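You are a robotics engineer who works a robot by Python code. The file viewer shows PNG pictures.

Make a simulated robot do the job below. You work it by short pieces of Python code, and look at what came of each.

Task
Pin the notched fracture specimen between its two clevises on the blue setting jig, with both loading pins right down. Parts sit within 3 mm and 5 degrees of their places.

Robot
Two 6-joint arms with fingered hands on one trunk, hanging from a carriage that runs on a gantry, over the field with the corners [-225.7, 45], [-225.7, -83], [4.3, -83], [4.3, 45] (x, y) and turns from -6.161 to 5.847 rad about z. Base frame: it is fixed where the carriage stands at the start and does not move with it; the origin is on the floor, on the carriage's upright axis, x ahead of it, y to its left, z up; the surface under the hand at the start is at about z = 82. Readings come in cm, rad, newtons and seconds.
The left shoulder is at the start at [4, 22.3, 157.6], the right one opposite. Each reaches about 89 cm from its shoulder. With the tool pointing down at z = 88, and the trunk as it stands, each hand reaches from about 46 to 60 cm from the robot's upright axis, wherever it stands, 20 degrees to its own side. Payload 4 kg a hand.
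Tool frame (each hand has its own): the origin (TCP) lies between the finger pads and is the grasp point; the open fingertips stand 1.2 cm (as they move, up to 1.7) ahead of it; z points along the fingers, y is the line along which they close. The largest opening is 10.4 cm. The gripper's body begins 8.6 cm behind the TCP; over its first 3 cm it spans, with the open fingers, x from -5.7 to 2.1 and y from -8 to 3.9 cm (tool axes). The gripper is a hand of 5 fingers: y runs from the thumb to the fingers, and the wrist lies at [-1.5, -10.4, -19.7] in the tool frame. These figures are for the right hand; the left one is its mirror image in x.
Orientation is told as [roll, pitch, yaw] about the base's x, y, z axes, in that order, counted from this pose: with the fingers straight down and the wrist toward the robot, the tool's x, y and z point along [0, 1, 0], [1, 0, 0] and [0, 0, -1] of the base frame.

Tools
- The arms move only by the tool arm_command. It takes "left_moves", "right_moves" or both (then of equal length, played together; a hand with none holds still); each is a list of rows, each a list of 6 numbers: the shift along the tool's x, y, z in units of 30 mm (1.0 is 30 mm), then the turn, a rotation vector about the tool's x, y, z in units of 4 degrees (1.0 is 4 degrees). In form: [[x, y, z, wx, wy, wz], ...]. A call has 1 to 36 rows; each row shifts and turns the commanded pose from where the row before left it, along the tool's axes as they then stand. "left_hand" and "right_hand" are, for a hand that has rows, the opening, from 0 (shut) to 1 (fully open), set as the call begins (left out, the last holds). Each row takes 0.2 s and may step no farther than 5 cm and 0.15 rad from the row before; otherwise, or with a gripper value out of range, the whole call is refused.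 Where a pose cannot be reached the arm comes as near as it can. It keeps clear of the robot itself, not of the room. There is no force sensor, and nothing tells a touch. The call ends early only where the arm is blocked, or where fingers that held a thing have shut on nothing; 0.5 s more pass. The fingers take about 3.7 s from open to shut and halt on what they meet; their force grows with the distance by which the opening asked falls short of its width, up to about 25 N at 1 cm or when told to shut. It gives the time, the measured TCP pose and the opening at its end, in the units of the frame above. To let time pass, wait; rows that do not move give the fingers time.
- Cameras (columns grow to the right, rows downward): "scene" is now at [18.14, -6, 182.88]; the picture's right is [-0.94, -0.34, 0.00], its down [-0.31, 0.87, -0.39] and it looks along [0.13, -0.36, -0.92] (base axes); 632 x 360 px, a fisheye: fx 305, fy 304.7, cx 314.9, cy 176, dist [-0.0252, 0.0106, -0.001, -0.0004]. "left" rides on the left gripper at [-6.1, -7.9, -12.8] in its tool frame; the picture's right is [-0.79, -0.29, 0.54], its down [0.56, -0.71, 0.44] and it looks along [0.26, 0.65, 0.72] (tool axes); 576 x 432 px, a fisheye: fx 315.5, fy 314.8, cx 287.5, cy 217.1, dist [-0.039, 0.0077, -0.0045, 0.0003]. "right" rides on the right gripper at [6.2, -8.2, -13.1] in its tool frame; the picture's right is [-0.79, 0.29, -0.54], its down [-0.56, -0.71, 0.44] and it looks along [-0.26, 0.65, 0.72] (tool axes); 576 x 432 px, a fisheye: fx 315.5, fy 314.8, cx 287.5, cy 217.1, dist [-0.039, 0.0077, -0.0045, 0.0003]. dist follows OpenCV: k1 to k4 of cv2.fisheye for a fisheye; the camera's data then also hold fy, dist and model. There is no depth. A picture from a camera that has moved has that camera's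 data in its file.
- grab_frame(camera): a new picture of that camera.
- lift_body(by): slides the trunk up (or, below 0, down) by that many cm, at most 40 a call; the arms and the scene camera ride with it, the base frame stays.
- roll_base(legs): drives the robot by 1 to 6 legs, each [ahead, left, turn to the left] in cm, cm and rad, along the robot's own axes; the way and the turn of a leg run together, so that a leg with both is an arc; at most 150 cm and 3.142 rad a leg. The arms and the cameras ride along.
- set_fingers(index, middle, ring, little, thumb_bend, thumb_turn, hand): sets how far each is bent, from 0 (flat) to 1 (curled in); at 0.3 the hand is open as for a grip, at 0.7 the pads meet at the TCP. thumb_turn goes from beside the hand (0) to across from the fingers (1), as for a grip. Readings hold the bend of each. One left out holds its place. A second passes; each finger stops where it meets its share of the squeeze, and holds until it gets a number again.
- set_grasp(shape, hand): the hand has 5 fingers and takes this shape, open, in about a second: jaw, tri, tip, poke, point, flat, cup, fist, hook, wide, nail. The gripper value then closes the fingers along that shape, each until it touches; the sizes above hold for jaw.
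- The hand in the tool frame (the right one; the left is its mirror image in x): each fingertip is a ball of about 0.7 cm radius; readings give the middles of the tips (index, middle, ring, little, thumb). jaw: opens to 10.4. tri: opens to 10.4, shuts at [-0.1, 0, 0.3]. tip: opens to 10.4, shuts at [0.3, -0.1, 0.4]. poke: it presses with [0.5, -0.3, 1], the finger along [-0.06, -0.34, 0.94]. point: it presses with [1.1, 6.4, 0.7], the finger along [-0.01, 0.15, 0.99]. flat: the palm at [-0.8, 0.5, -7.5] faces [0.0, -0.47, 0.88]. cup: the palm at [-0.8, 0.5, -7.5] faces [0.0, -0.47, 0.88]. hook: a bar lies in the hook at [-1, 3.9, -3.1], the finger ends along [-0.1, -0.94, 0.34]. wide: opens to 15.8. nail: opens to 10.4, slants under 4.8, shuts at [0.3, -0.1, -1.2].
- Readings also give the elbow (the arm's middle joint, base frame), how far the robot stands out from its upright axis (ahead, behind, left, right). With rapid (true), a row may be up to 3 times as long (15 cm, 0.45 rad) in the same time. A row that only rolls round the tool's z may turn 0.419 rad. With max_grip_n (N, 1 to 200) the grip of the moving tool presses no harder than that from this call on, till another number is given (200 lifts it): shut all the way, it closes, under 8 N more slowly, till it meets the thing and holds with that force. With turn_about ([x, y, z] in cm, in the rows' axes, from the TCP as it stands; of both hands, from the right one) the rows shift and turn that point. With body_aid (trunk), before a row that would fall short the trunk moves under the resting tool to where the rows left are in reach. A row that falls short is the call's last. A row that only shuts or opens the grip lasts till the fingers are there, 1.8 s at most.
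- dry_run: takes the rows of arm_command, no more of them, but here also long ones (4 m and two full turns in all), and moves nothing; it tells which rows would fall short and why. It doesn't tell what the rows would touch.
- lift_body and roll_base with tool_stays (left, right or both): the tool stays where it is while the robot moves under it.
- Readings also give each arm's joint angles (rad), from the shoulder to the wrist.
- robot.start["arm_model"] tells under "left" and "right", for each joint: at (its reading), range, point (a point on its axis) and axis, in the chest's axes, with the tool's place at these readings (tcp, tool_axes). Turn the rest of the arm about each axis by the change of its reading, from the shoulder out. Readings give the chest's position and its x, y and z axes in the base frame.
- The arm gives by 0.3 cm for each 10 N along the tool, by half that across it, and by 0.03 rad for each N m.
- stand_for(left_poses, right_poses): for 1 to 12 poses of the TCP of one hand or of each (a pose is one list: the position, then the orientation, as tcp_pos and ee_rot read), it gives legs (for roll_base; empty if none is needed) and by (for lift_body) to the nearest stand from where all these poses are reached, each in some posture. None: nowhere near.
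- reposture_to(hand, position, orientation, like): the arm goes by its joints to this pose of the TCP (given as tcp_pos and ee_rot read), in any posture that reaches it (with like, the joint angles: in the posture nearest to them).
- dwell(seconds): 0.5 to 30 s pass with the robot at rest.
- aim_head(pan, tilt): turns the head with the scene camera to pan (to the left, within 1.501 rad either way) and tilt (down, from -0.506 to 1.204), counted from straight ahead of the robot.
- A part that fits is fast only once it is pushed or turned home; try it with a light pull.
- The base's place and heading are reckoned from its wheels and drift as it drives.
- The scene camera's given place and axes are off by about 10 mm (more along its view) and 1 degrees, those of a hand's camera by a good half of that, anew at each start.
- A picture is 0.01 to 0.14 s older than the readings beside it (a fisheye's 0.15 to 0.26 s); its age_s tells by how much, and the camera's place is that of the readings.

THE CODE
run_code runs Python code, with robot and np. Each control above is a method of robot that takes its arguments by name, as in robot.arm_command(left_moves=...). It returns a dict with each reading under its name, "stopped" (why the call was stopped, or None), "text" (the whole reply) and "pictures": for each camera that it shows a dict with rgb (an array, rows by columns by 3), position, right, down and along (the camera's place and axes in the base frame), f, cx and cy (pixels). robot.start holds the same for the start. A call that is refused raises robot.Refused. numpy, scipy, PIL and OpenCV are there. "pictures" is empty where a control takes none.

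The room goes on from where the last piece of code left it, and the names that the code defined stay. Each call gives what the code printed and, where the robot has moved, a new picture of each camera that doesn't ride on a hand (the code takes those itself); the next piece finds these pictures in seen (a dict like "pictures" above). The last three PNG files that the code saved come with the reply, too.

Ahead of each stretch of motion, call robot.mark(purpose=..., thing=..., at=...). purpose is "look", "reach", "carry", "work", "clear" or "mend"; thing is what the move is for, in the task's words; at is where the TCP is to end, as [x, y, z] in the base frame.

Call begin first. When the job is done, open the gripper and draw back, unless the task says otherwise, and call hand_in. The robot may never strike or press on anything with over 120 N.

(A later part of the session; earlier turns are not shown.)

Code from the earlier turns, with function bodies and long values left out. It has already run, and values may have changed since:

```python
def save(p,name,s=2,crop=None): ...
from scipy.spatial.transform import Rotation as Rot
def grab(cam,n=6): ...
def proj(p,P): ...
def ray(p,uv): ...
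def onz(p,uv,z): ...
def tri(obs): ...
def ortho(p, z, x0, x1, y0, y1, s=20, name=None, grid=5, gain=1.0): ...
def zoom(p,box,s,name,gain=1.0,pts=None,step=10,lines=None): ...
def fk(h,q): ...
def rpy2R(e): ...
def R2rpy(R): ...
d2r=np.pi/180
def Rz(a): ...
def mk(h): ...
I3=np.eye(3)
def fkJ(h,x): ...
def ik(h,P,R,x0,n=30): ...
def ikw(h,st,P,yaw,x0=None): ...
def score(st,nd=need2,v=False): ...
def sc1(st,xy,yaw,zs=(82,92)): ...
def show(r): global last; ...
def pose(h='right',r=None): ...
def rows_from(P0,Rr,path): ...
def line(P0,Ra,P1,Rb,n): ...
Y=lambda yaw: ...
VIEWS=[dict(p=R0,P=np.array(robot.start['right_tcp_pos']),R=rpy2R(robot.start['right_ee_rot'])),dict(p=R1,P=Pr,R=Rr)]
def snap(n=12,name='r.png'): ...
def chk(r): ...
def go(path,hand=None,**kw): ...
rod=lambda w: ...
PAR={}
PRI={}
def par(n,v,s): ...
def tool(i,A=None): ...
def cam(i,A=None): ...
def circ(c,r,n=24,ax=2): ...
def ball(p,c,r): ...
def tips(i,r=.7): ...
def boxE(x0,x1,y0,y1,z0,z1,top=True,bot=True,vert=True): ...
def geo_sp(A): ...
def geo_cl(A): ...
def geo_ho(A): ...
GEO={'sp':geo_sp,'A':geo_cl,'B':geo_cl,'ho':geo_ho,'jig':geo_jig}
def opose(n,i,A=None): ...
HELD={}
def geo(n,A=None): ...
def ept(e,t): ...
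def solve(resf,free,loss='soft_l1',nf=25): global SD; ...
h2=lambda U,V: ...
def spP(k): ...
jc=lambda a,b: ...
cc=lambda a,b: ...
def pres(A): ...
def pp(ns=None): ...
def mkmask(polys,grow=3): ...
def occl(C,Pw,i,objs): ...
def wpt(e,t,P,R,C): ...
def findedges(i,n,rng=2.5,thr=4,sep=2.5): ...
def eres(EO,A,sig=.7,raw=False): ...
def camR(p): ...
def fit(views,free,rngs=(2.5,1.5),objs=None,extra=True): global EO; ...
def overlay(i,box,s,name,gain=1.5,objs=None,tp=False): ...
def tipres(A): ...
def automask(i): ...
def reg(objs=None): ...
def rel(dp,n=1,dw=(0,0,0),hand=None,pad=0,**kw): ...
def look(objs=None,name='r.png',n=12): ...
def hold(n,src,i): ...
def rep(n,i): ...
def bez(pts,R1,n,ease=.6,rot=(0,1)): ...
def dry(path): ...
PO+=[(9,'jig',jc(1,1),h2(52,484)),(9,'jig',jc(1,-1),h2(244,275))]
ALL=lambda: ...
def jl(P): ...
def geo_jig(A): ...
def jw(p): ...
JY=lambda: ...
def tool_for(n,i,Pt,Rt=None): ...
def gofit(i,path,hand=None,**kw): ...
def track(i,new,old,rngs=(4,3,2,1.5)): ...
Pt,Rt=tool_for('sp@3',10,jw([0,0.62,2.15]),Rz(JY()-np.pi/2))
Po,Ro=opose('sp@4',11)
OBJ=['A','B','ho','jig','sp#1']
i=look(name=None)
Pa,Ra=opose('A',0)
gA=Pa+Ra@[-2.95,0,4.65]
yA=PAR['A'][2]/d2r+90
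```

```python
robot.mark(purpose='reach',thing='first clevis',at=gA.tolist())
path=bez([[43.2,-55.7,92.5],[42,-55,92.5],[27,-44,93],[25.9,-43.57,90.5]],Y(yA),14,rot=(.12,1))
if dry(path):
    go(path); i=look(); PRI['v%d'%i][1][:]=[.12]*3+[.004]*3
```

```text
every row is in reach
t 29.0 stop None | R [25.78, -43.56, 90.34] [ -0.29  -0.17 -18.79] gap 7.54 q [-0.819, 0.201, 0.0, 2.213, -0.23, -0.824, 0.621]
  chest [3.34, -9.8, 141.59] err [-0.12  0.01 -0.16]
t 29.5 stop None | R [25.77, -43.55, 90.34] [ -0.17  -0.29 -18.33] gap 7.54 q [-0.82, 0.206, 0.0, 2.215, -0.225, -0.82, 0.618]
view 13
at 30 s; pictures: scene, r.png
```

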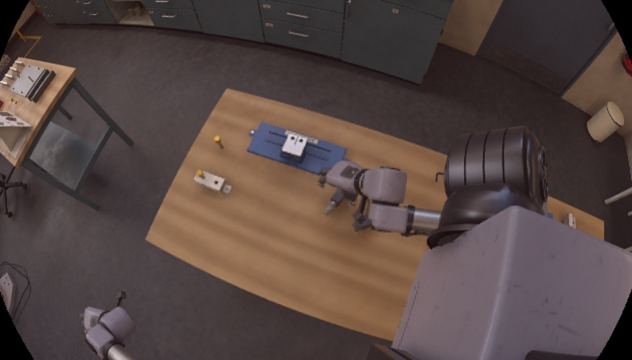

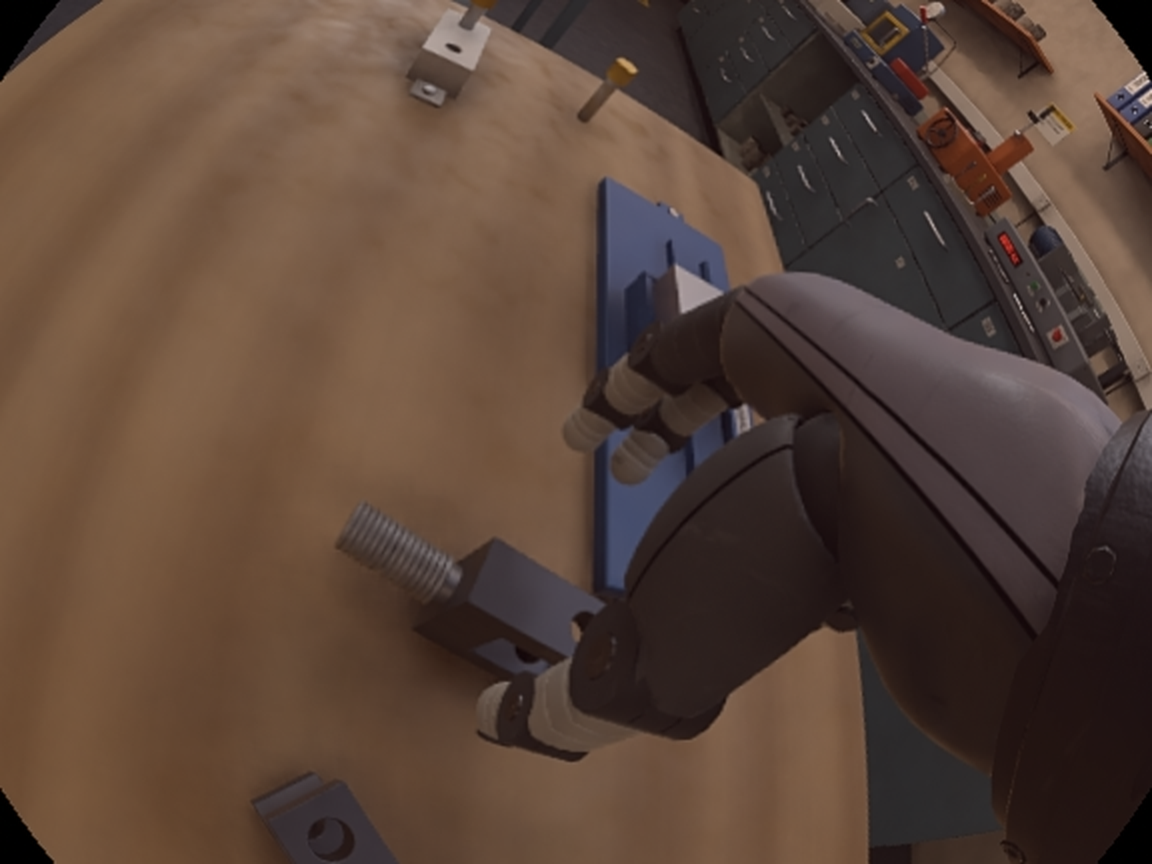

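```python
PO+=[(13,'A',cc(1,1),h2(495,538)),(13,'A',cc(1,-1),h2(466,601)),(13,'B',lambda A:(0,0,A['cld'][2]),h2(331,839)),(13,'jig',jc(1,1),h2(606,178)),(13,'ho',lambda A:(-A['hod'][3],0,A['hod'][2]),h2(454,47.5))]
solve(lambda A:np.r_[pres(A),tipres(A)],['v13','A','B','cld']); pp()
PAR['cld'][5]=1.15; PRI['cld'][0][5]=1.15; PAR['cld'][6]=3.4; PRI['cld'][0][2]=5.1
fit([0,1,2,13],['v13','A','B','cld'],(3,2,1.5)); pp()
overlay(13,(115,240,320,432),6,'a.png',2.2)
P,R=tool(13); Po,Ro=rep('A',13)
```

```text
v13 [-0.146  0.188  0.066 -0.002  0.    -0.005] +- [0.029 0.036 0.067 0.003 0.002 0.001]
A [ 25.005 -46.343  -1.894] +- [0.019 0.028 0.005]
B [ 17.523 -38.583   0.637] +- [0.03  0.025 0.012]
cld [5.403 2.447 5.089 1.227 0.625 0.8   3.3  ] +- [0.028 0.027 0.084 0.031 0.1   0.2   0.4  ]
edges 1870 mad 0.115
v13 [-0.181  0.171  0.024  0.001  0.    -0.008] +- [0.012 0.015 0.032 0.001 0.001 0.001]
A [ 25.002 -46.381  -1.891] +- [0.01  0.014 0.004]
B [ 17.512 -38.567   0.638] +- [0.014 0.012 0.006]
cld [5.449 2.468 5.088 1.238 0.631 1.22  3.495] +- [0.018 0.01  0.031 0.012 0.007 0.04  0.035]
A pos [ 25.   -46.38  81.59] rpy [   0.      0.   -108.34] | tool [ 25.74 -43.44  90.27] [ -0.25  -0.17 -18.74]
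at 30 s; pictures: a.png
```

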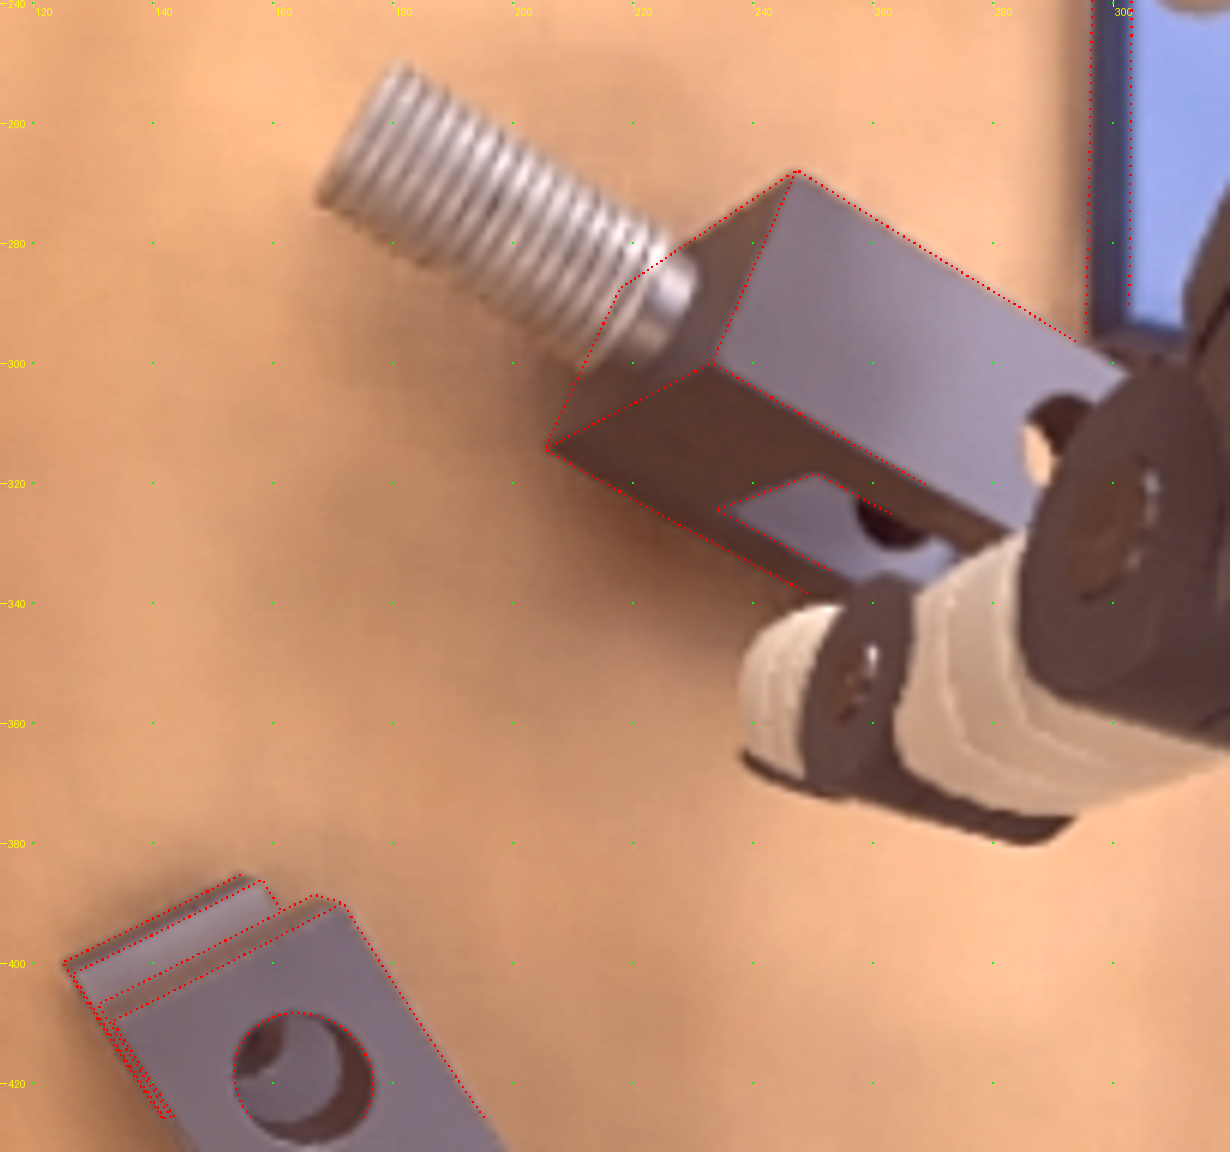

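```python
_gcl=geo_cl
def geo_cl2(A):
    E,B=_gcl(A); L,W,H,ho=A['cld'][:4]; return E,B+[(ho-L-4.7,ho-L,-.95,.95,H/2-.95,H/2+.95)]
GEO['A']=GEO['B']=geo_cl2
Po,Ro=opose('A',13); Rt=Y(PAR['A'][2]/d2r+90); Pt=Po+Ro@[-2.95,0,4.65]+Rt@[0,.1,0]
gofit(13,line(*tool(13),Pt,Rt,6),hand=0.42); i=look(name=None); PRI['v%d'%i][1][:]=[.15]*3+[.005]*3
PAR['v%d'%i]=PAR['v13'].copy()
fit([i],['v%d'%i],(5,3,2,1.5),extra=False); pp(); P,R=tool(i); print(Ro.T@(P-Po),R2rpy(R)/d2r,last['right_fingertips'])
overlay(i,(170,180,350,380),5,'a.png',2.0,tp=True)
```

```text
t 31.3 stop None | R [25.96, -43.77, 86.38] [  0.06   0.   -18.22] gap 4.22 q [-0.775, 0.183, 0.0, 2.073, -0.229, -0.723, 0.614]
t 31.8 stop None | R [25.96, -43.77, 86.39] [  0.06   0.   -18.22] gap 4.28 q [-0.775, 0.183, 0.0, 2.073, -0.229, -0.723, 0.614]
view 14
edges 388 mad 0.154
v14 [-0.168  0.212 -0.018 -0.001  0.001  0.001] +- [0.005 0.009 0.019 0.001 0.001 0.   ]
[-2.97 -0.04  4.74] [  0.11   0.18 -18.19] [[0.83, 2.86, 0.45], [-0.96, 2.84, 0.42], [-2.63, -0.71, -5.49], [-4.25, -0.91, -6.16], [0.0, -2.87, 0.29]]
at 32 s; pictures: scene, a.png
```

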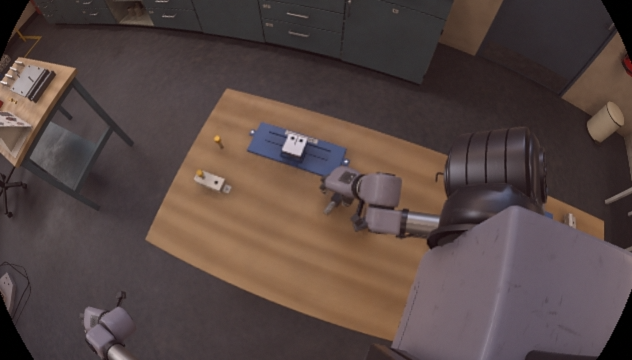

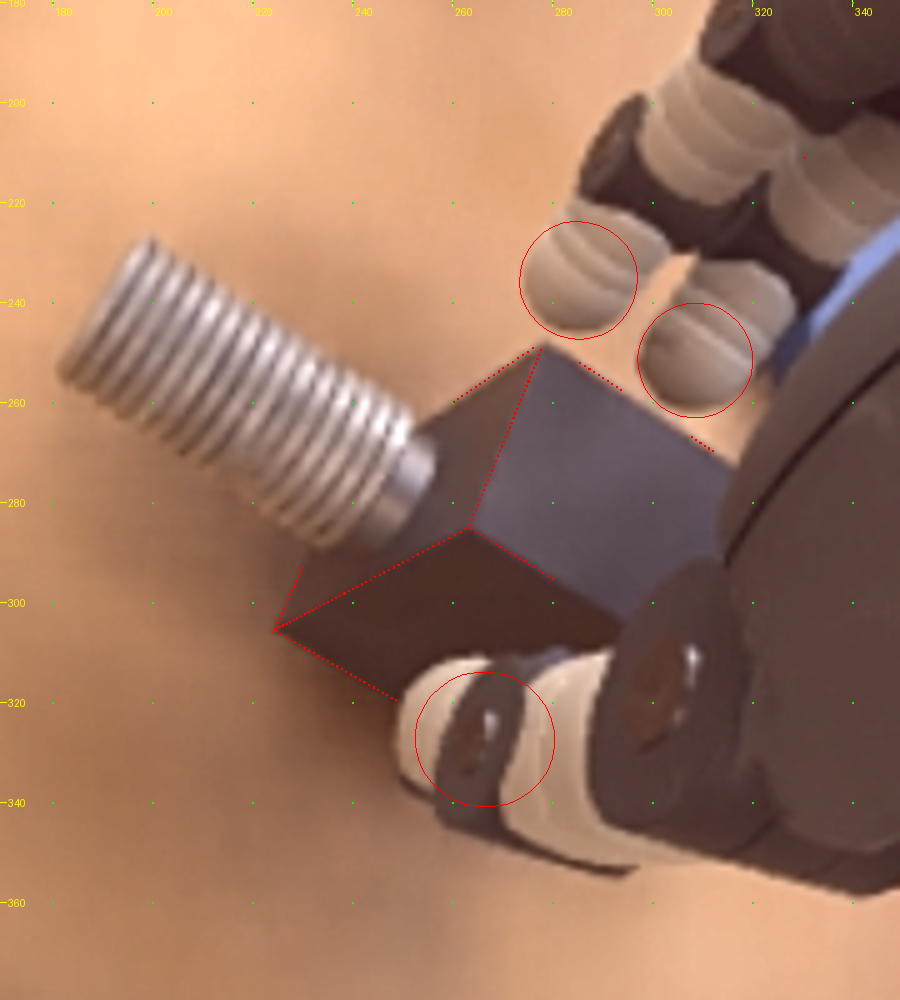

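```python
_wpt=wpt
def wpt(e,t,P,R,C):
    if e[0]=='x':  # ('x',x0,x1,r,side,zc)
        c=(C-P)@R; y,z=c[1],c[2]-e[5]; a=np.arctan2(z,y)+e[4]*np.arccos(e[3]/np.hypot(y,z)); y,z=e[3]*np.cos(a),e[5]+e[3]*np.sin(a)
        e=('l',(e[1],y,z),(e[2],y,z))
    if e[0]=='e':  # end circle ('e',x,r,zc)
        a=2*np.pi*np.asarray(t); return np.stack([0*a+e[1],e[2]*np.cos(a),e[3]+e[2]*np.sin(a)],1)@R.T+P
    return _wpt(e,t,P,R,C)
Po,Ro=opose('A',13)
print([Ro.T@(onz(cam(14),uv,Po[2]+2.55)-Po) for uv in [(180.5,254),(198.5,226.5)]])
par('shk',[.95,-8.3],[.1,.5])
def geo_cl2(A):
    E,B=_gcl(A); L,W,H,ho=A['cld'][:4]; r,xe=A['shk']
    return E+[('x',xe+.2,ho-L-1.0,r,s,H/2) for s in (1,-1)],B+[(xe,ho-L,-.68,.68,H/2-.68,H/2+.68),(ho-L-1,ho-L,-.95,.95,H/2-.95,H/2+.95)]
GEO['A']=GEO['B']=geo_cl2
fit([1,13,14],['shk'],(3,2,1.5),extra=False); pp()
rel([0,0,0],hand=0)
robot.mark(purpose='carry',thing='first clevis',at=jw([8.3,-1.26,5.8]).tolist())
rel([0,0,2.7],3)
hold('A@0','A',14); OBJ=['B','ho','jig','sp#1']
i=look(name=None); track(i,'A@1','A@0'); print(last['right_fingertips'])
overlay(i,(170,180,350,380),5,'a.png',2.0,tp=True)
```

```text
[array([-8.35, -1.03,  2.55]), array([-8.3 ,  1.08,  2.55])]
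edges 1432 mad 0.132
shk [ 0.937 -8.3  ] +- [0.006 0.5  ]
t 33.7 stop None | R [25.92, -43.74, 86.36] [  0.06   0.11 -18.22] gap 1.8 q [-0.775, 0.182, 0.0, 2.072, -0.229, -0.721, 0.614]
  chest [3.32, -9.78, 141.59] err [-0.04  0.03 -0.03]
t 34.7 stop None | R [26.15, -43.69, 88.98] [  0.06   0.11 -18.22] gap 1.78 q [-0.799, 0.206, 0.0, 2.171, -0.211, -0.798, 0.614]
  chest [3.33, -9.78, 141.59] err [ 0.23  0.05 -0.08]
t 35.2 stop None | R [26.16, -43.7, 88.96] [  0.06   0.11 -18.22] gap 1.78 q [-0.799, 0.206, 0.0, 2.169, -0.211, -0.798, 0.614]
view 15
edges 439 mad 0.122
A@1 [-3.011  0.096  4.614  0.016 -0.009 -0.011] +- [0.033 0.039 0.102 0.005 0.005 0.003]
v15 [-0.115  0.07  -0.02  -0.     0.    -0.001] +- [0.009 0.013 0.046 0.001 0.001 0.   ]
A@1 pos [ 25.14 -46.38  84.35] rpy [  -0.87   -0.52 -107.71] | tool [ 26.   -43.5   88.97] [  0.13   0.13 -18.19]
in jig [-18.24   9.36   2.76] [  -0.87   -0.52 -107.13]
[[0.7, 1.66, 0.4], [-1.01, 1.62, 0.32], [-2.66, -0.44, -6.62], [-4.3, -0.85, -6.96], [-0.03, -1.79, 0.24]]
at 35 s; pictures: scene, a.png
```

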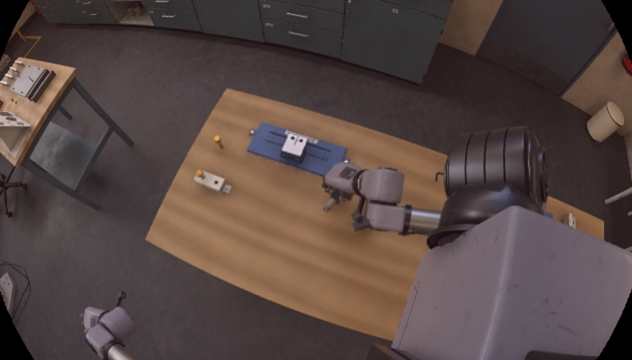

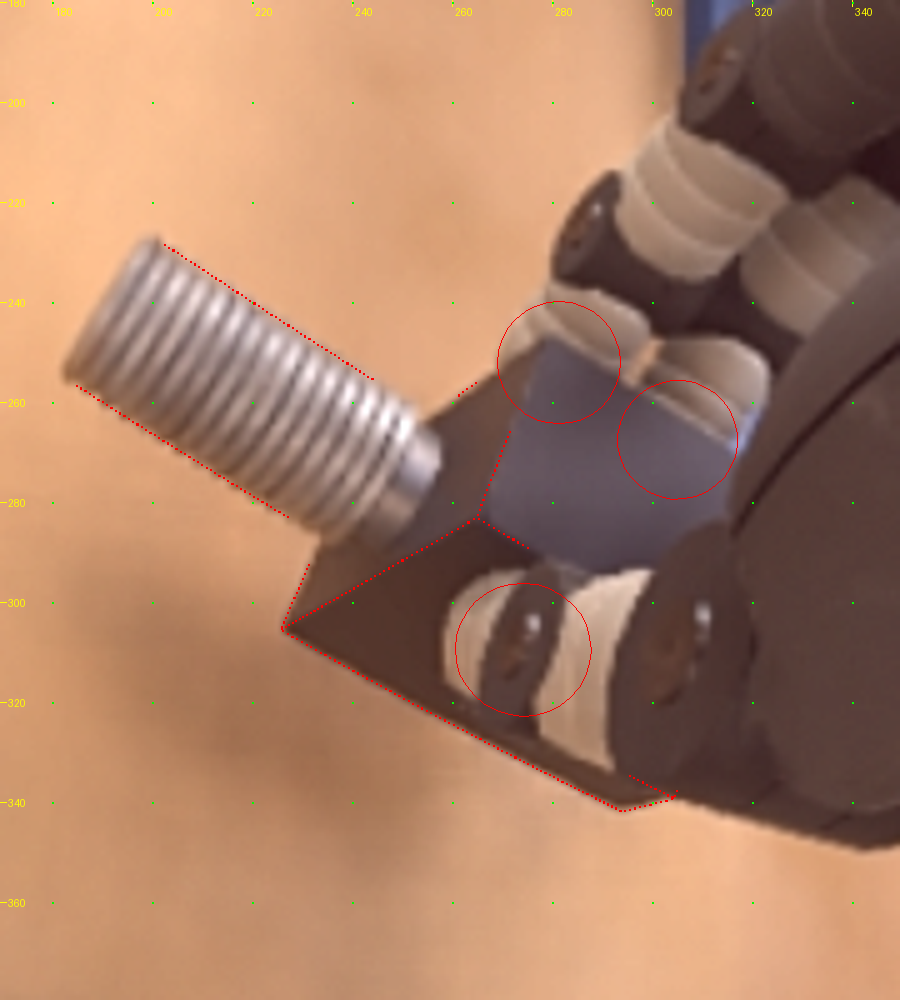

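```python
def bezf(i,pts,R1,n,**kw):
    global last
    sv=last; P,R=tool(i); last=dict(last); last['right_tcp_pos']=P; last['right_ee_rot']=R2rpy(R)
    o=bez(pts,R1,n,**kw); last=sv; return o
def clear(path,i,n,objs):
    g=np.array([[x,y,z] for b in geo(n)[1] for x in np.linspace(b[0],b[1],6) for y in np.linspace(b[2],b[3],3) for z in b[4:6]]); P,R=tool(i); Po,Ro=opose(n,i); g=(g@Ro.T+Po-P)@R; out=[]
    for P,R in path:
        W=g@R.T+P; d=99
        for o in objs:
            Pb,Rb=opose(o,i); q=(W-Pb)@Rb
            for b in geo(o)[1]: d=min(d,np.linalg.norm(np.maximum(0,np.maximum(np.array(b[0::2])-q,q-np.array(b[1::2]))),axis=1).min())
        out.append(round(float(d),1))
    return out
Pt,Rt=tool_for('A@1',15,jw([5.7,-1.26,2.5]),Rz(JY()-np.pi)); print(Pt,R2rpy(Rt)/d2r)
path=bezf(15,[[28,-45,95],[44,-53,95],[53,-57,96.5],Pt+[.3,0,6],Pt],Rt,19,rot=(0,.75))
cl=clear(path,15,'A@1',['sp#1','jig','B']); print(cl)
if dry(path) and min(cl[:-4])>1.2:
    gofit(15,path); i=look()
```

```text
[ 51.93 -57.14  88.73] [  0.65  -0.74 -91.06]
[3.9, 4.1, 4.4, 4.9, 5.6, 6.1, 5.6, 4.1, 3.5, 3.7, 3.8, 3.9, 3.8, 3.5, 2.8, 1.9, 1.5, 1.3, 0.7]
every row is in reach
t 39.4 stop None | R [52.01, -57.29, 88.84] [  0.92  -0.52 -90.76] gap 1.7 q [0.298, 0.195, 0.0, 1.178, -0.471, -1.452, 1.585]
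t 39.9 stop None | R [52.02, -57.27, 88.87] [  0.97  -0.52 -90.76] gap 1.7 q [0.298, 0.195, 0.0, 1.18, -0.471, -1.452, 1.585]
view 16
at 40 s; pictures: scene, r.png
```

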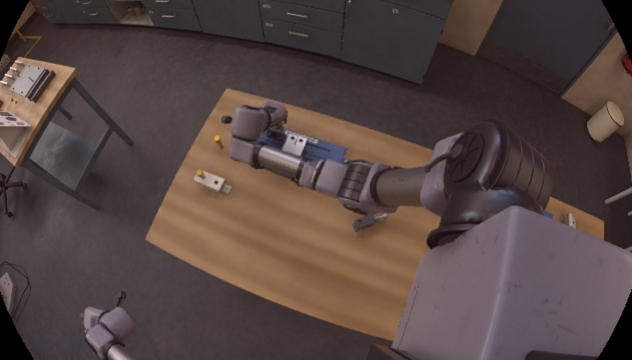

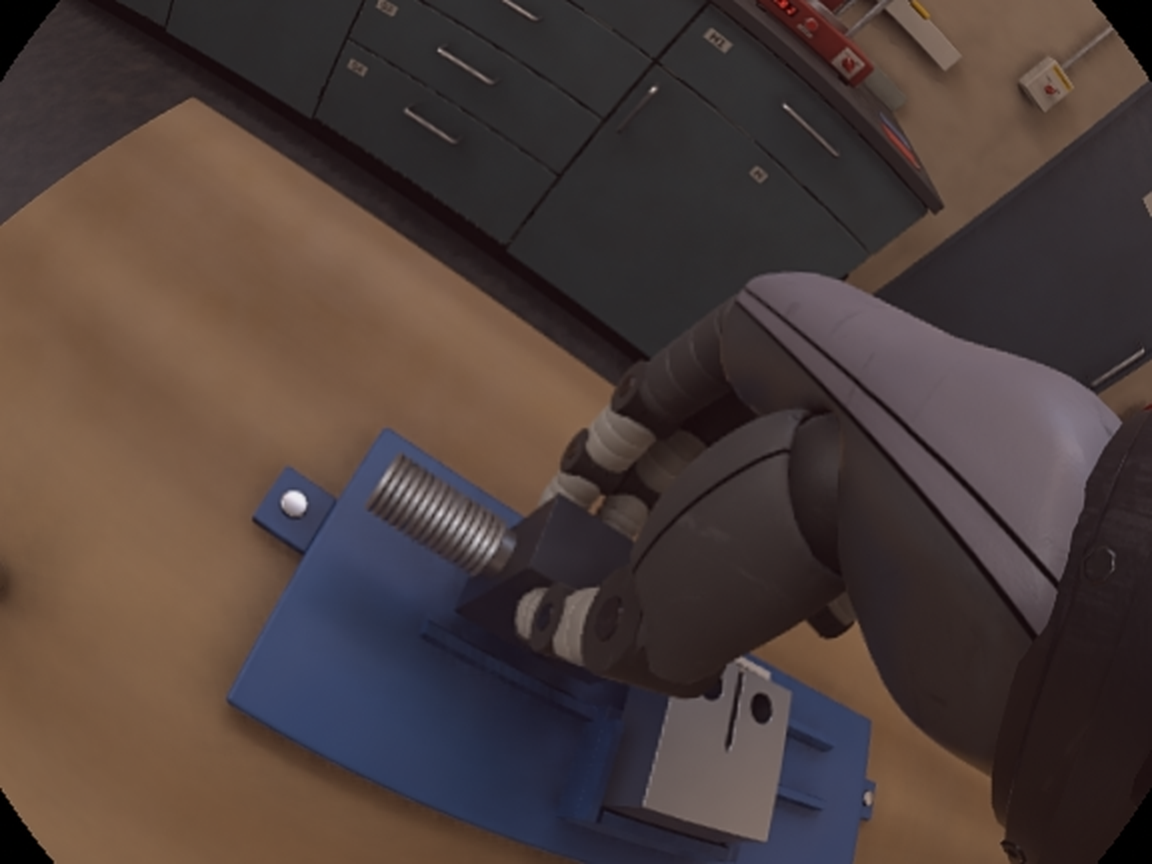

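```python
VIEWS[16]['p']=grab('right',30)
track(16,'A@2','A@1',(5,4,3,2,1.5))
overlay(16,(170,210,410,432),5,'a.png',2.8)
```

```text
edges 561 mad 0.159
A@2 [-3.084  0.116  4.67   0.006 -0.023  0.008] +- [0.031 0.04  0.099 0.005 0.005 0.003]
v16 [ 0.127 -0.083 -0.065  0.001  0.006  0.   ] +- [0.021 0.012 0.03  0.002 0.001 0.001]
A@2 pos [ 49.17 -57.46  84.05] rpy [  0.42  -0.75 178.58] | tool [ 52.2  -57.34  88.75] [  0.68  -0.57 -90.8 ]
in jig [ 5.9  -1.48  2.46] [  0.42  -0.75 179.15]
at 40 s; pictures: a.png
```

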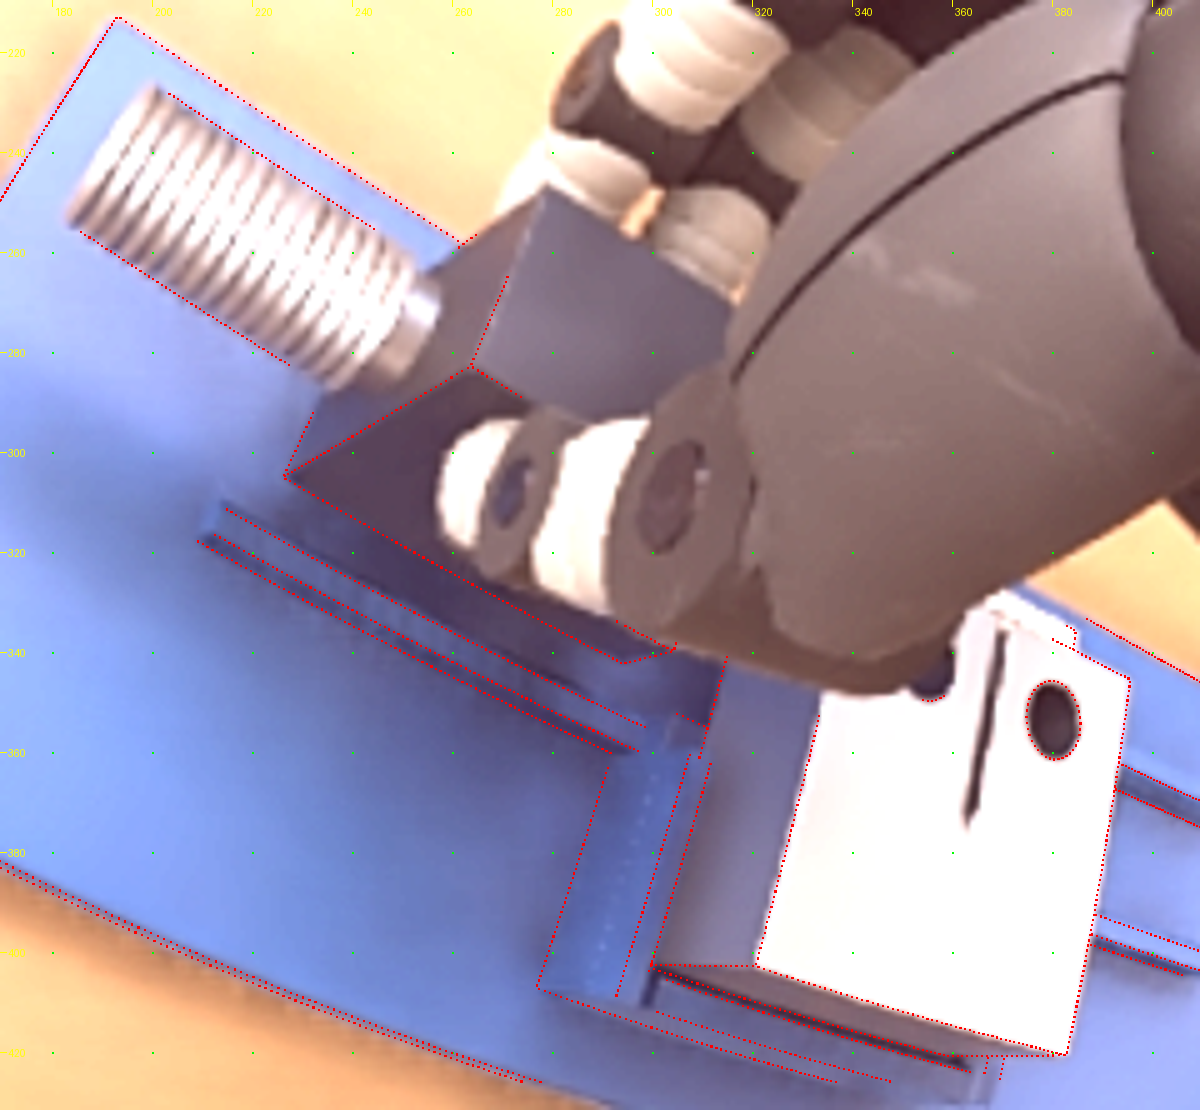

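```python
def via(i,n,wps,Rt):
    P,R=tool(i); path=[]
    for p,k in wps:
        Pn,Rn=tool_for(n,i,jw(p),Rt); path+=line(P,R,Pn,Rn,k); P,R=Pn,Rn
    return path
gofit(16,via(16,'A@2',[([5.4,-1.27,2.05],2),([5.0,-1.27,1.0],4)],Rz(JY()-np.pi))); i=look(name=None,n=24)
track(i,'A@3','A@2'); overlay(i,(170,210,410,432),4,'a.png',2.8)
```

```text
t 41.6 stop None | R [51.08, -57.0, 87.58] [  1.43  -0.4  -89.95] gap 1.7 q [0.258, 0.194, 0.0, 1.194, -0.469, -1.419, 1.599]
t 42.1 stop None | R [51.08, -57.0, 87.58] [  1.55  -0.29 -89.95] gap 1.7 q [0.258, 0.194, 0.0, 1.194, -0.468, -1.419, 1.599]
view 17
edges 565 mad 0.213
A@3 [-3.086  0.122  4.662  0.006 -0.021  0.005] +- [0.038 0.045 0.099 0.007 0.006 0.004]
v17 [ 0.108 -0.082 -0.094 -0.003  0.004  0.001] +- [0.009 0.009 0.013 0.001 0.001 0.001]
A@3 pos [ 48.18 -57.25  82.64] rpy [  0.26  -0.25 179.5 ] | tool [ 51.18 -57.1   87.36] [  1.08  -0.45 -90.06]
in jig [ 4.91 -1.28  1.05] [   0.26   -0.25 -179.93]
at 42 s; pictures: scene, a.png
```

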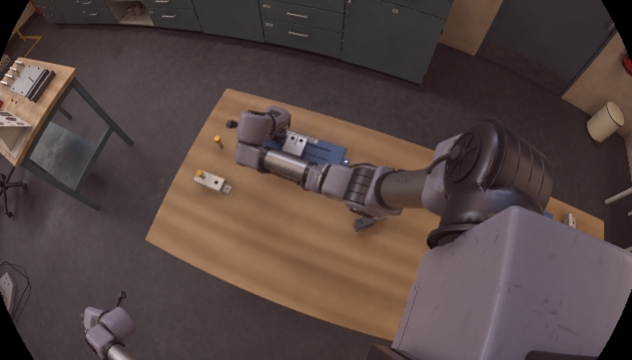

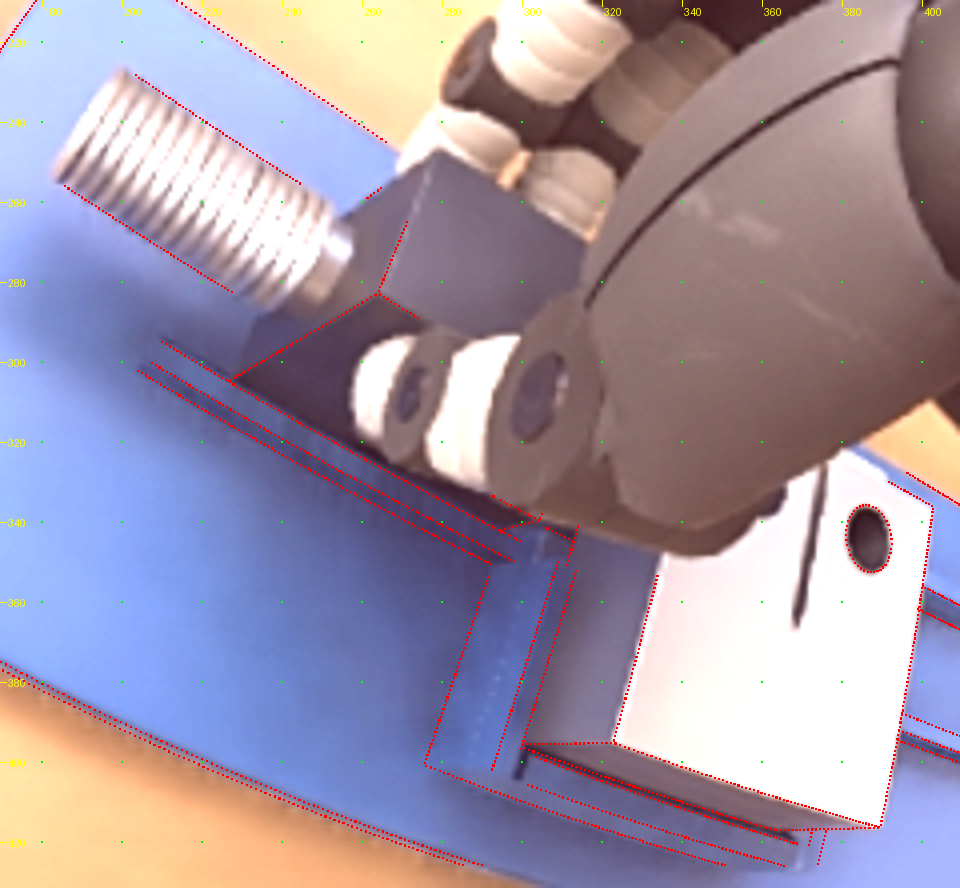

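```python
robot.mark(purpose='work',thing='first clevis',at=jw([4.4,-1.15,5.75]).tolist())
gofit(17,via(17,'A@3',[([4.6,-1.27,0.99],1),([3.4,-1.27,0.99],4)],None)); i=look(name=None,n=24)
track(i,'A@4','A@3'); overlay(i,(170,210,410,432),4,'a.png',2.8)
```

```text
t 43.4 stop None | R [49.59, -57.06, 87.45] [  1.55  -0.29 -89.95] gap 1.7 q [0.208, 0.202, 0.0, 1.26, -0.457, -1.436, 1.597]
t 43.9 stop None | R [49.58, -57.06, 87.45] [  1.55  -0.29 -89.95] gap 1.7 q [0.208, 0.202, 0.0, 1.26, -0.457, -1.436, 1.595]
view 18
edges 592 mad 0.228
A@4 [-3.082  0.138  4.587  0.002 -0.028  0.003] +- [0.034 0.046 0.116 0.005 0.006 0.004]
v18 [ 0.151 -0.151 -0.064 -0.003  0.005 -0.001] +- [0.008 0.008 0.012 0.002 0.001 0.001]
A@4 pos [ 46.71 -57.27  82.73] rpy [  0.54  -0.59 179.7 ] | tool [ 49.7  -57.1   87.37] [  1.12  -0.46 -89.98]
in jig [ 3.44 -1.32  1.14] [   0.54   -0.59 -179.73]
at 44 s; pictures: scene, a.png
```

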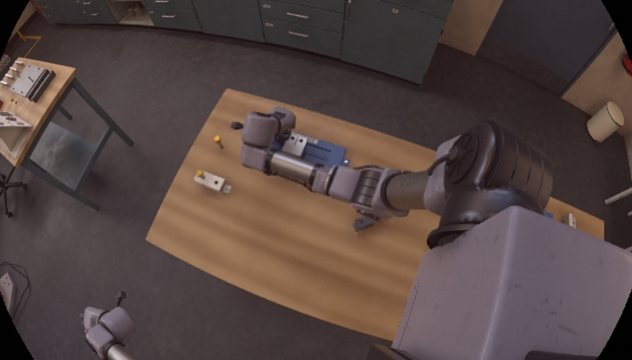

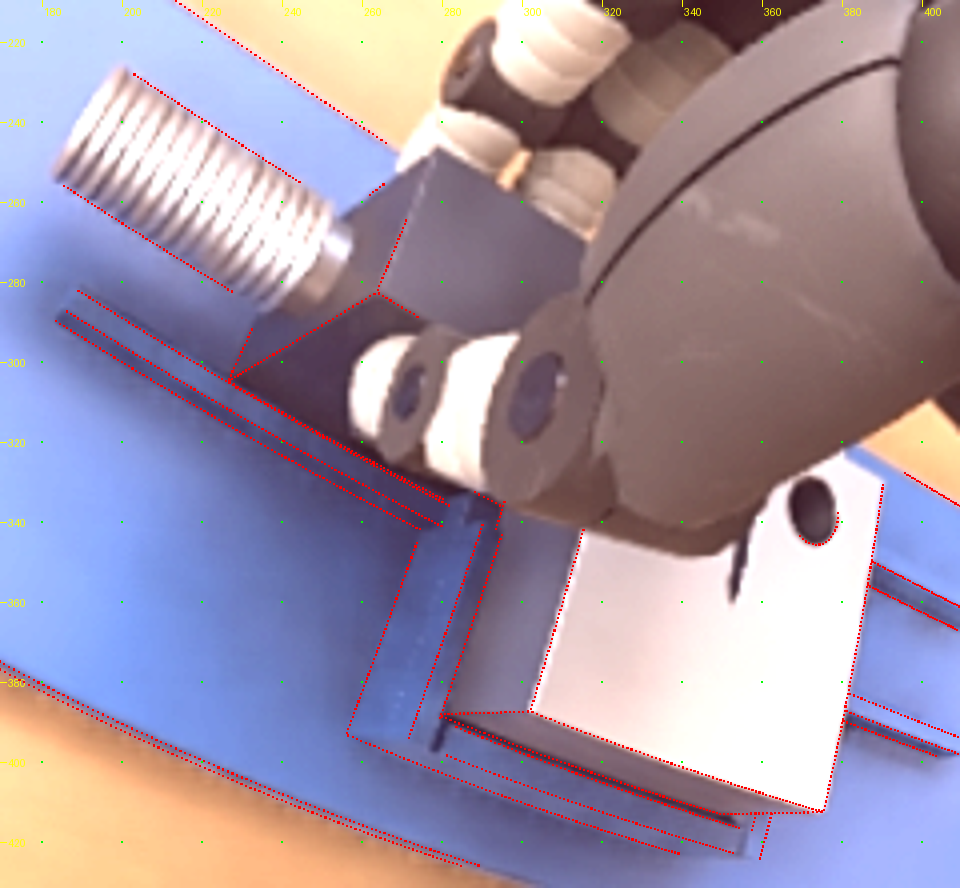

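```python
gofit(18,via(18,'A@4',[([1.22,-1.28,1.14],7)],None)); i=look(name=None,n=24)
track(i,'A@5','A@4'); overlay(i,(170,210,410,432),4,'a.png',2.8)
```

```text
t 45.6 stop None | R [47.37, -57.05, 87.7] [  1.55  -0.4  -89.95] gap 1.69 q [0.138, 0.211, 0.0, 1.349, -0.447, -1.459, 1.599]
t 46.1 stop None | R [47.38, -57.05, 87.7] [  1.55  -0.4  -89.95] gap 1.69 q [0.138, 0.211, 0.0, 1.349, -0.447, -1.459, 1.597]
view 19
edges 656 mad 0.181
A@5 [-3.028  0.119  4.546 -0.008 -0.028  0.017] +- [0.034 0.047 0.115 0.005 0.005 0.004]
v19 [ 0.153  0.054 -0.179 -0.001  0.004 -0.001] +- [0.007 0.007 0.01  0.001 0.001 0.001]
A@5 pos [ 44.63 -57.18  82.81] rpy [  1.13  -0.51 178.86] | tool [ 47.56 -57.02  87.41] [  1.17  -0.5  -90.  ]
in jig [ 1.36 -1.24  1.22] [  1.13  -0.51 179.44]
at 46 s; pictures: scene, a.png
```

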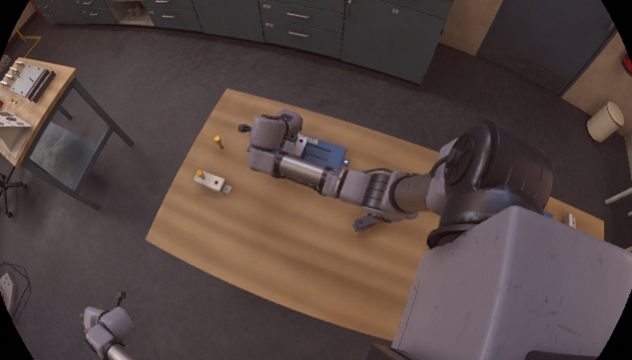

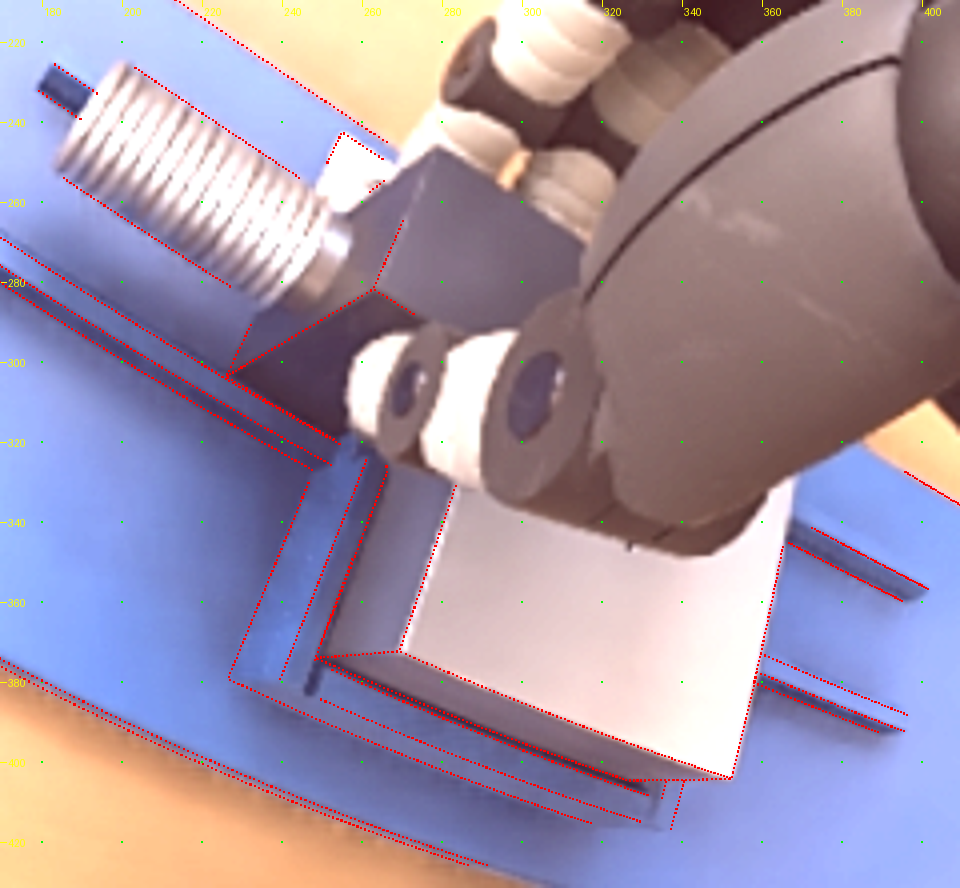

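```python
robot.mark(purpose='clear',thing='first clevis',at=[47.4,-57,91])
rel([0,0,0],hand=0.42)
ZP=PAR['zt'][0]+PAR['jd'][2]
def onjig(n,x,y,yaw): par(n,[*jw([x,y,0])[:2],ZP,0,0,JY()+yaw],[.3,.3,.01,.002,.002,.05])
def repj(n): print(n,'in jig',jl(PAR[n][:3]),(PAR[n][3:]-[0,0,JY()])/d2r)
onjig('A#1',1.38,-1.27,np.pi); OBJ=['B','ho','jig','sp#1','A#1']
def lookfit(free=[],name=None,n=20,rngs=(4,3,2,1.5)):
    i=look(name=name,n=n); PRI['v%d'%i][1][:]=[.15]*3+[.005]*3
    fit([i],['v%d'%i],rngs[:2],extra=False); fit([i],['v%d'%i]+free,rngs[1:],extra=False); pp(); return i
i=lookfit(['A#1']); repj('A#1'); overlay(i,(170,210,410,432),4,'a.png',2.8)
Po,Ro=opose('B',0); yB=PAR['B'][2]/d2r-90; gB=Po+Ro@[-2.8,0,4.65]; print(gB,yB)
path=bez([[47.4,-57,93],[45,-56,93],[17,-42,91.5],gB+[0,0,3.6]],Y(yB),14,rot=(.15,1)); dry(path)
```

```text
t 47.8 stop None | R [47.23, -56.97, 87.41] [  1.49  -0.34 -90.07] gap 4.41 q [0.134, 0.211, 0.0, 1.347, -0.445, -1.456, 1.6]
  chest [3.33, -9.79, 141.59] err [-0.15  0.08 -0.29]
t 48.3 stop None | R [47.24, -56.98, 87.42] [  1.49  -0.34 -90.07] gap 4.39 q [0.134, 0.211, 0.0, 1.347, -0.445, -1.456, 1.6]
view 20
edges 650 mad 0.234
edges 637 mad 0.203
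v20 [ 0.101 -0.156 -0.131 -0.001  0.003  0.   ] +- [0.007 0.006 0.01  0.001 0.001 0.001]
A#1 [ 44.631 -57.174  82.667   0.002  -0.001   3.12 ] +- [0.015 0.025 0.01  0.002 0.002 0.004]
A#1 in jig [ 1.36 -1.24  1.08] [  0.09  -0.05 179.33]
[ 15.26 -40.23  86.24] -53.468690797374485
right hand would fall short: row 13, 14 (row 13: the arm would meet the robot's body; short by 2.1 cm and 0.052 rad; another posture of the arm reaches the last pose; with body_aid the robot looks for a place from which the rows are in reach)
at 48 s; pictures: scene, a.png
```

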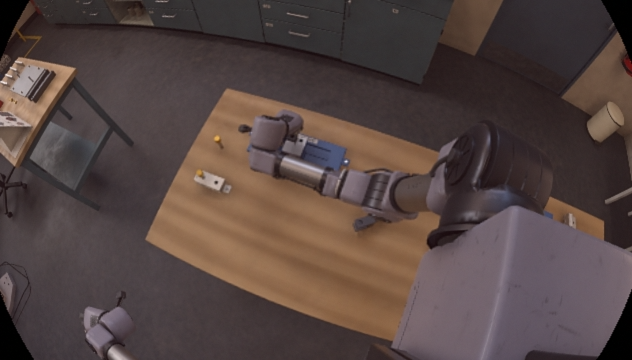

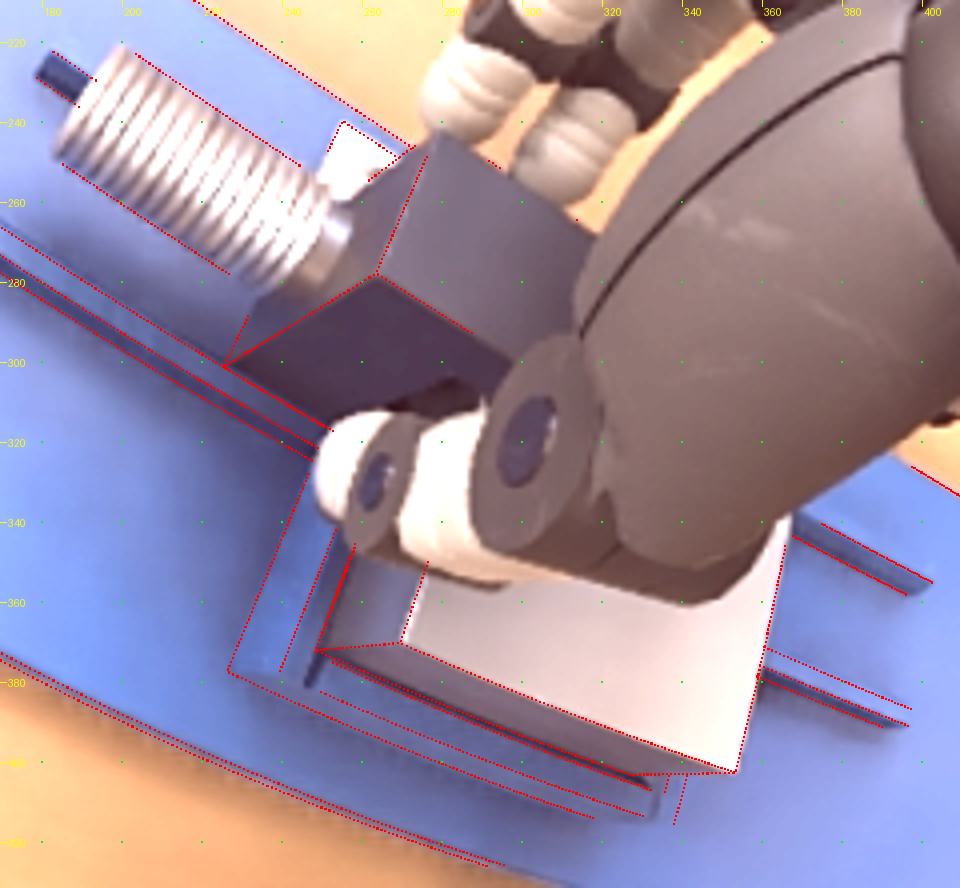

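```python
for off in [(0,0,-5),(0,0,-8),(0,0,-12),(0,-5,0),(0,-5,-5),(4,0,-5),(0,-8,-5)]:
    off=np.array(off); P,R=pose()
    path=bez([[45,-56,P[2]+1],np.array([17,-42,91.5])+off,gB+[0,0,3.6]+off],Y(yB),14)
    path+=line(*path[-1],gB+off,Y(yB),3); path+=line(*path[-1],gB+off+[0,0,4],Y(yB),2); path+=line(*path[-1],jw([-8.5,-1.2,7])+off,Y(-90),8); path+=line(*path[-1],jw([-4,-1.2,5.7])+off,Y(-90),3)
    print(off,end=' '); dry(path)
```

```text
[ 0  0 -5] every row is in reach
[ 0  0 -8] every row is in reach
[  0   0 -12] every row is in reach
[ 0 -5  0] every row is in reach
[ 0 -5 -5] every row is in reach
[ 4  0 -5] right hand would fall short: row 14, 19 (row 14: the arm would meet the robot's body; short by 1.2 cm and 0.035 rad; another posture of the arm reaches the last pose; with body_aid the robot looks for a place from which the rows are in reach)
[ 0 -8 -5] every row is in reach
at 48 s; pictures: scene
```

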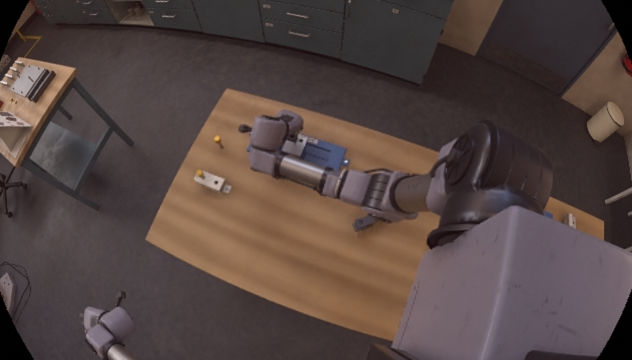

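```python
robot.mark(purpose='clear',thing='first clevis',at=[47.3,-57,94.4])
r=robot.lift_body(by=7); show(r); chk(r)
i=lookfit(['A#1']); repj('A#1'); overlay(i,(150,250,390,432),4,'a.png',2.2)
robot.mark(purpose='reach',thing='second clevis',at=gB.tolist())
path=bez([[38,-52,94.5],[16,-41,93],gB+[0,0,3.6]],Y(yB),12)
if dry(path): go(path); i=look()
```

```text
t 49.7 stop None | R [47.37, -56.9, 94.28] [  1.38  -0.29 -89.95] gap 4.39 q [0.136, 0.211, 0.0, 1.349, -0.445, -1.457, 1.599]
t 50.2 stop None | R [47.42, -56.92, 94.33] [  1.43  -0.34 -90.07] gap 4.39 q [0.136, 0.211, 0.0, 1.349, -0.445, -1.459, 1.599]
view 21
edges 564 mad 0.17
edges 560 mad 0.143
v21 [ 0.102 -0.036 -0.019 -0.001  0.007 -0.001] +- [0.013 0.018 0.017 0.002 0.001 0.001]
A#1 [ 44.636 -57.119  82.669  -0.001  -0.      3.117] +- [0.017 0.018 0.01  0.002 0.002 0.003]
A#1 in jig [ 1.36 -1.18  1.08] [ -0.03  -0.02 179.16]
every row is in reach
t 53.1 stop None | R [15.06, -40.28, 89.74] [  0.11   0.23 -53.23] gap 4.39 q [-0.934, -0.138, 0.0, 1.904, -0.904, -0.691, 1.442]
  chest [3.28, -9.82, 148.52] err [-0.2  -0.05 -0.1 ]
t 53.6 stop None | R [15.06, -40.29, 89.74] [  0.     0.23 -53.4 ] gap 4.39 q [-0.934, -0.136, 0.0, 1.904, -0.901, -0.693, 1.44]
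view 22
at 54 s; pictures: scene, a.png, r.png
```

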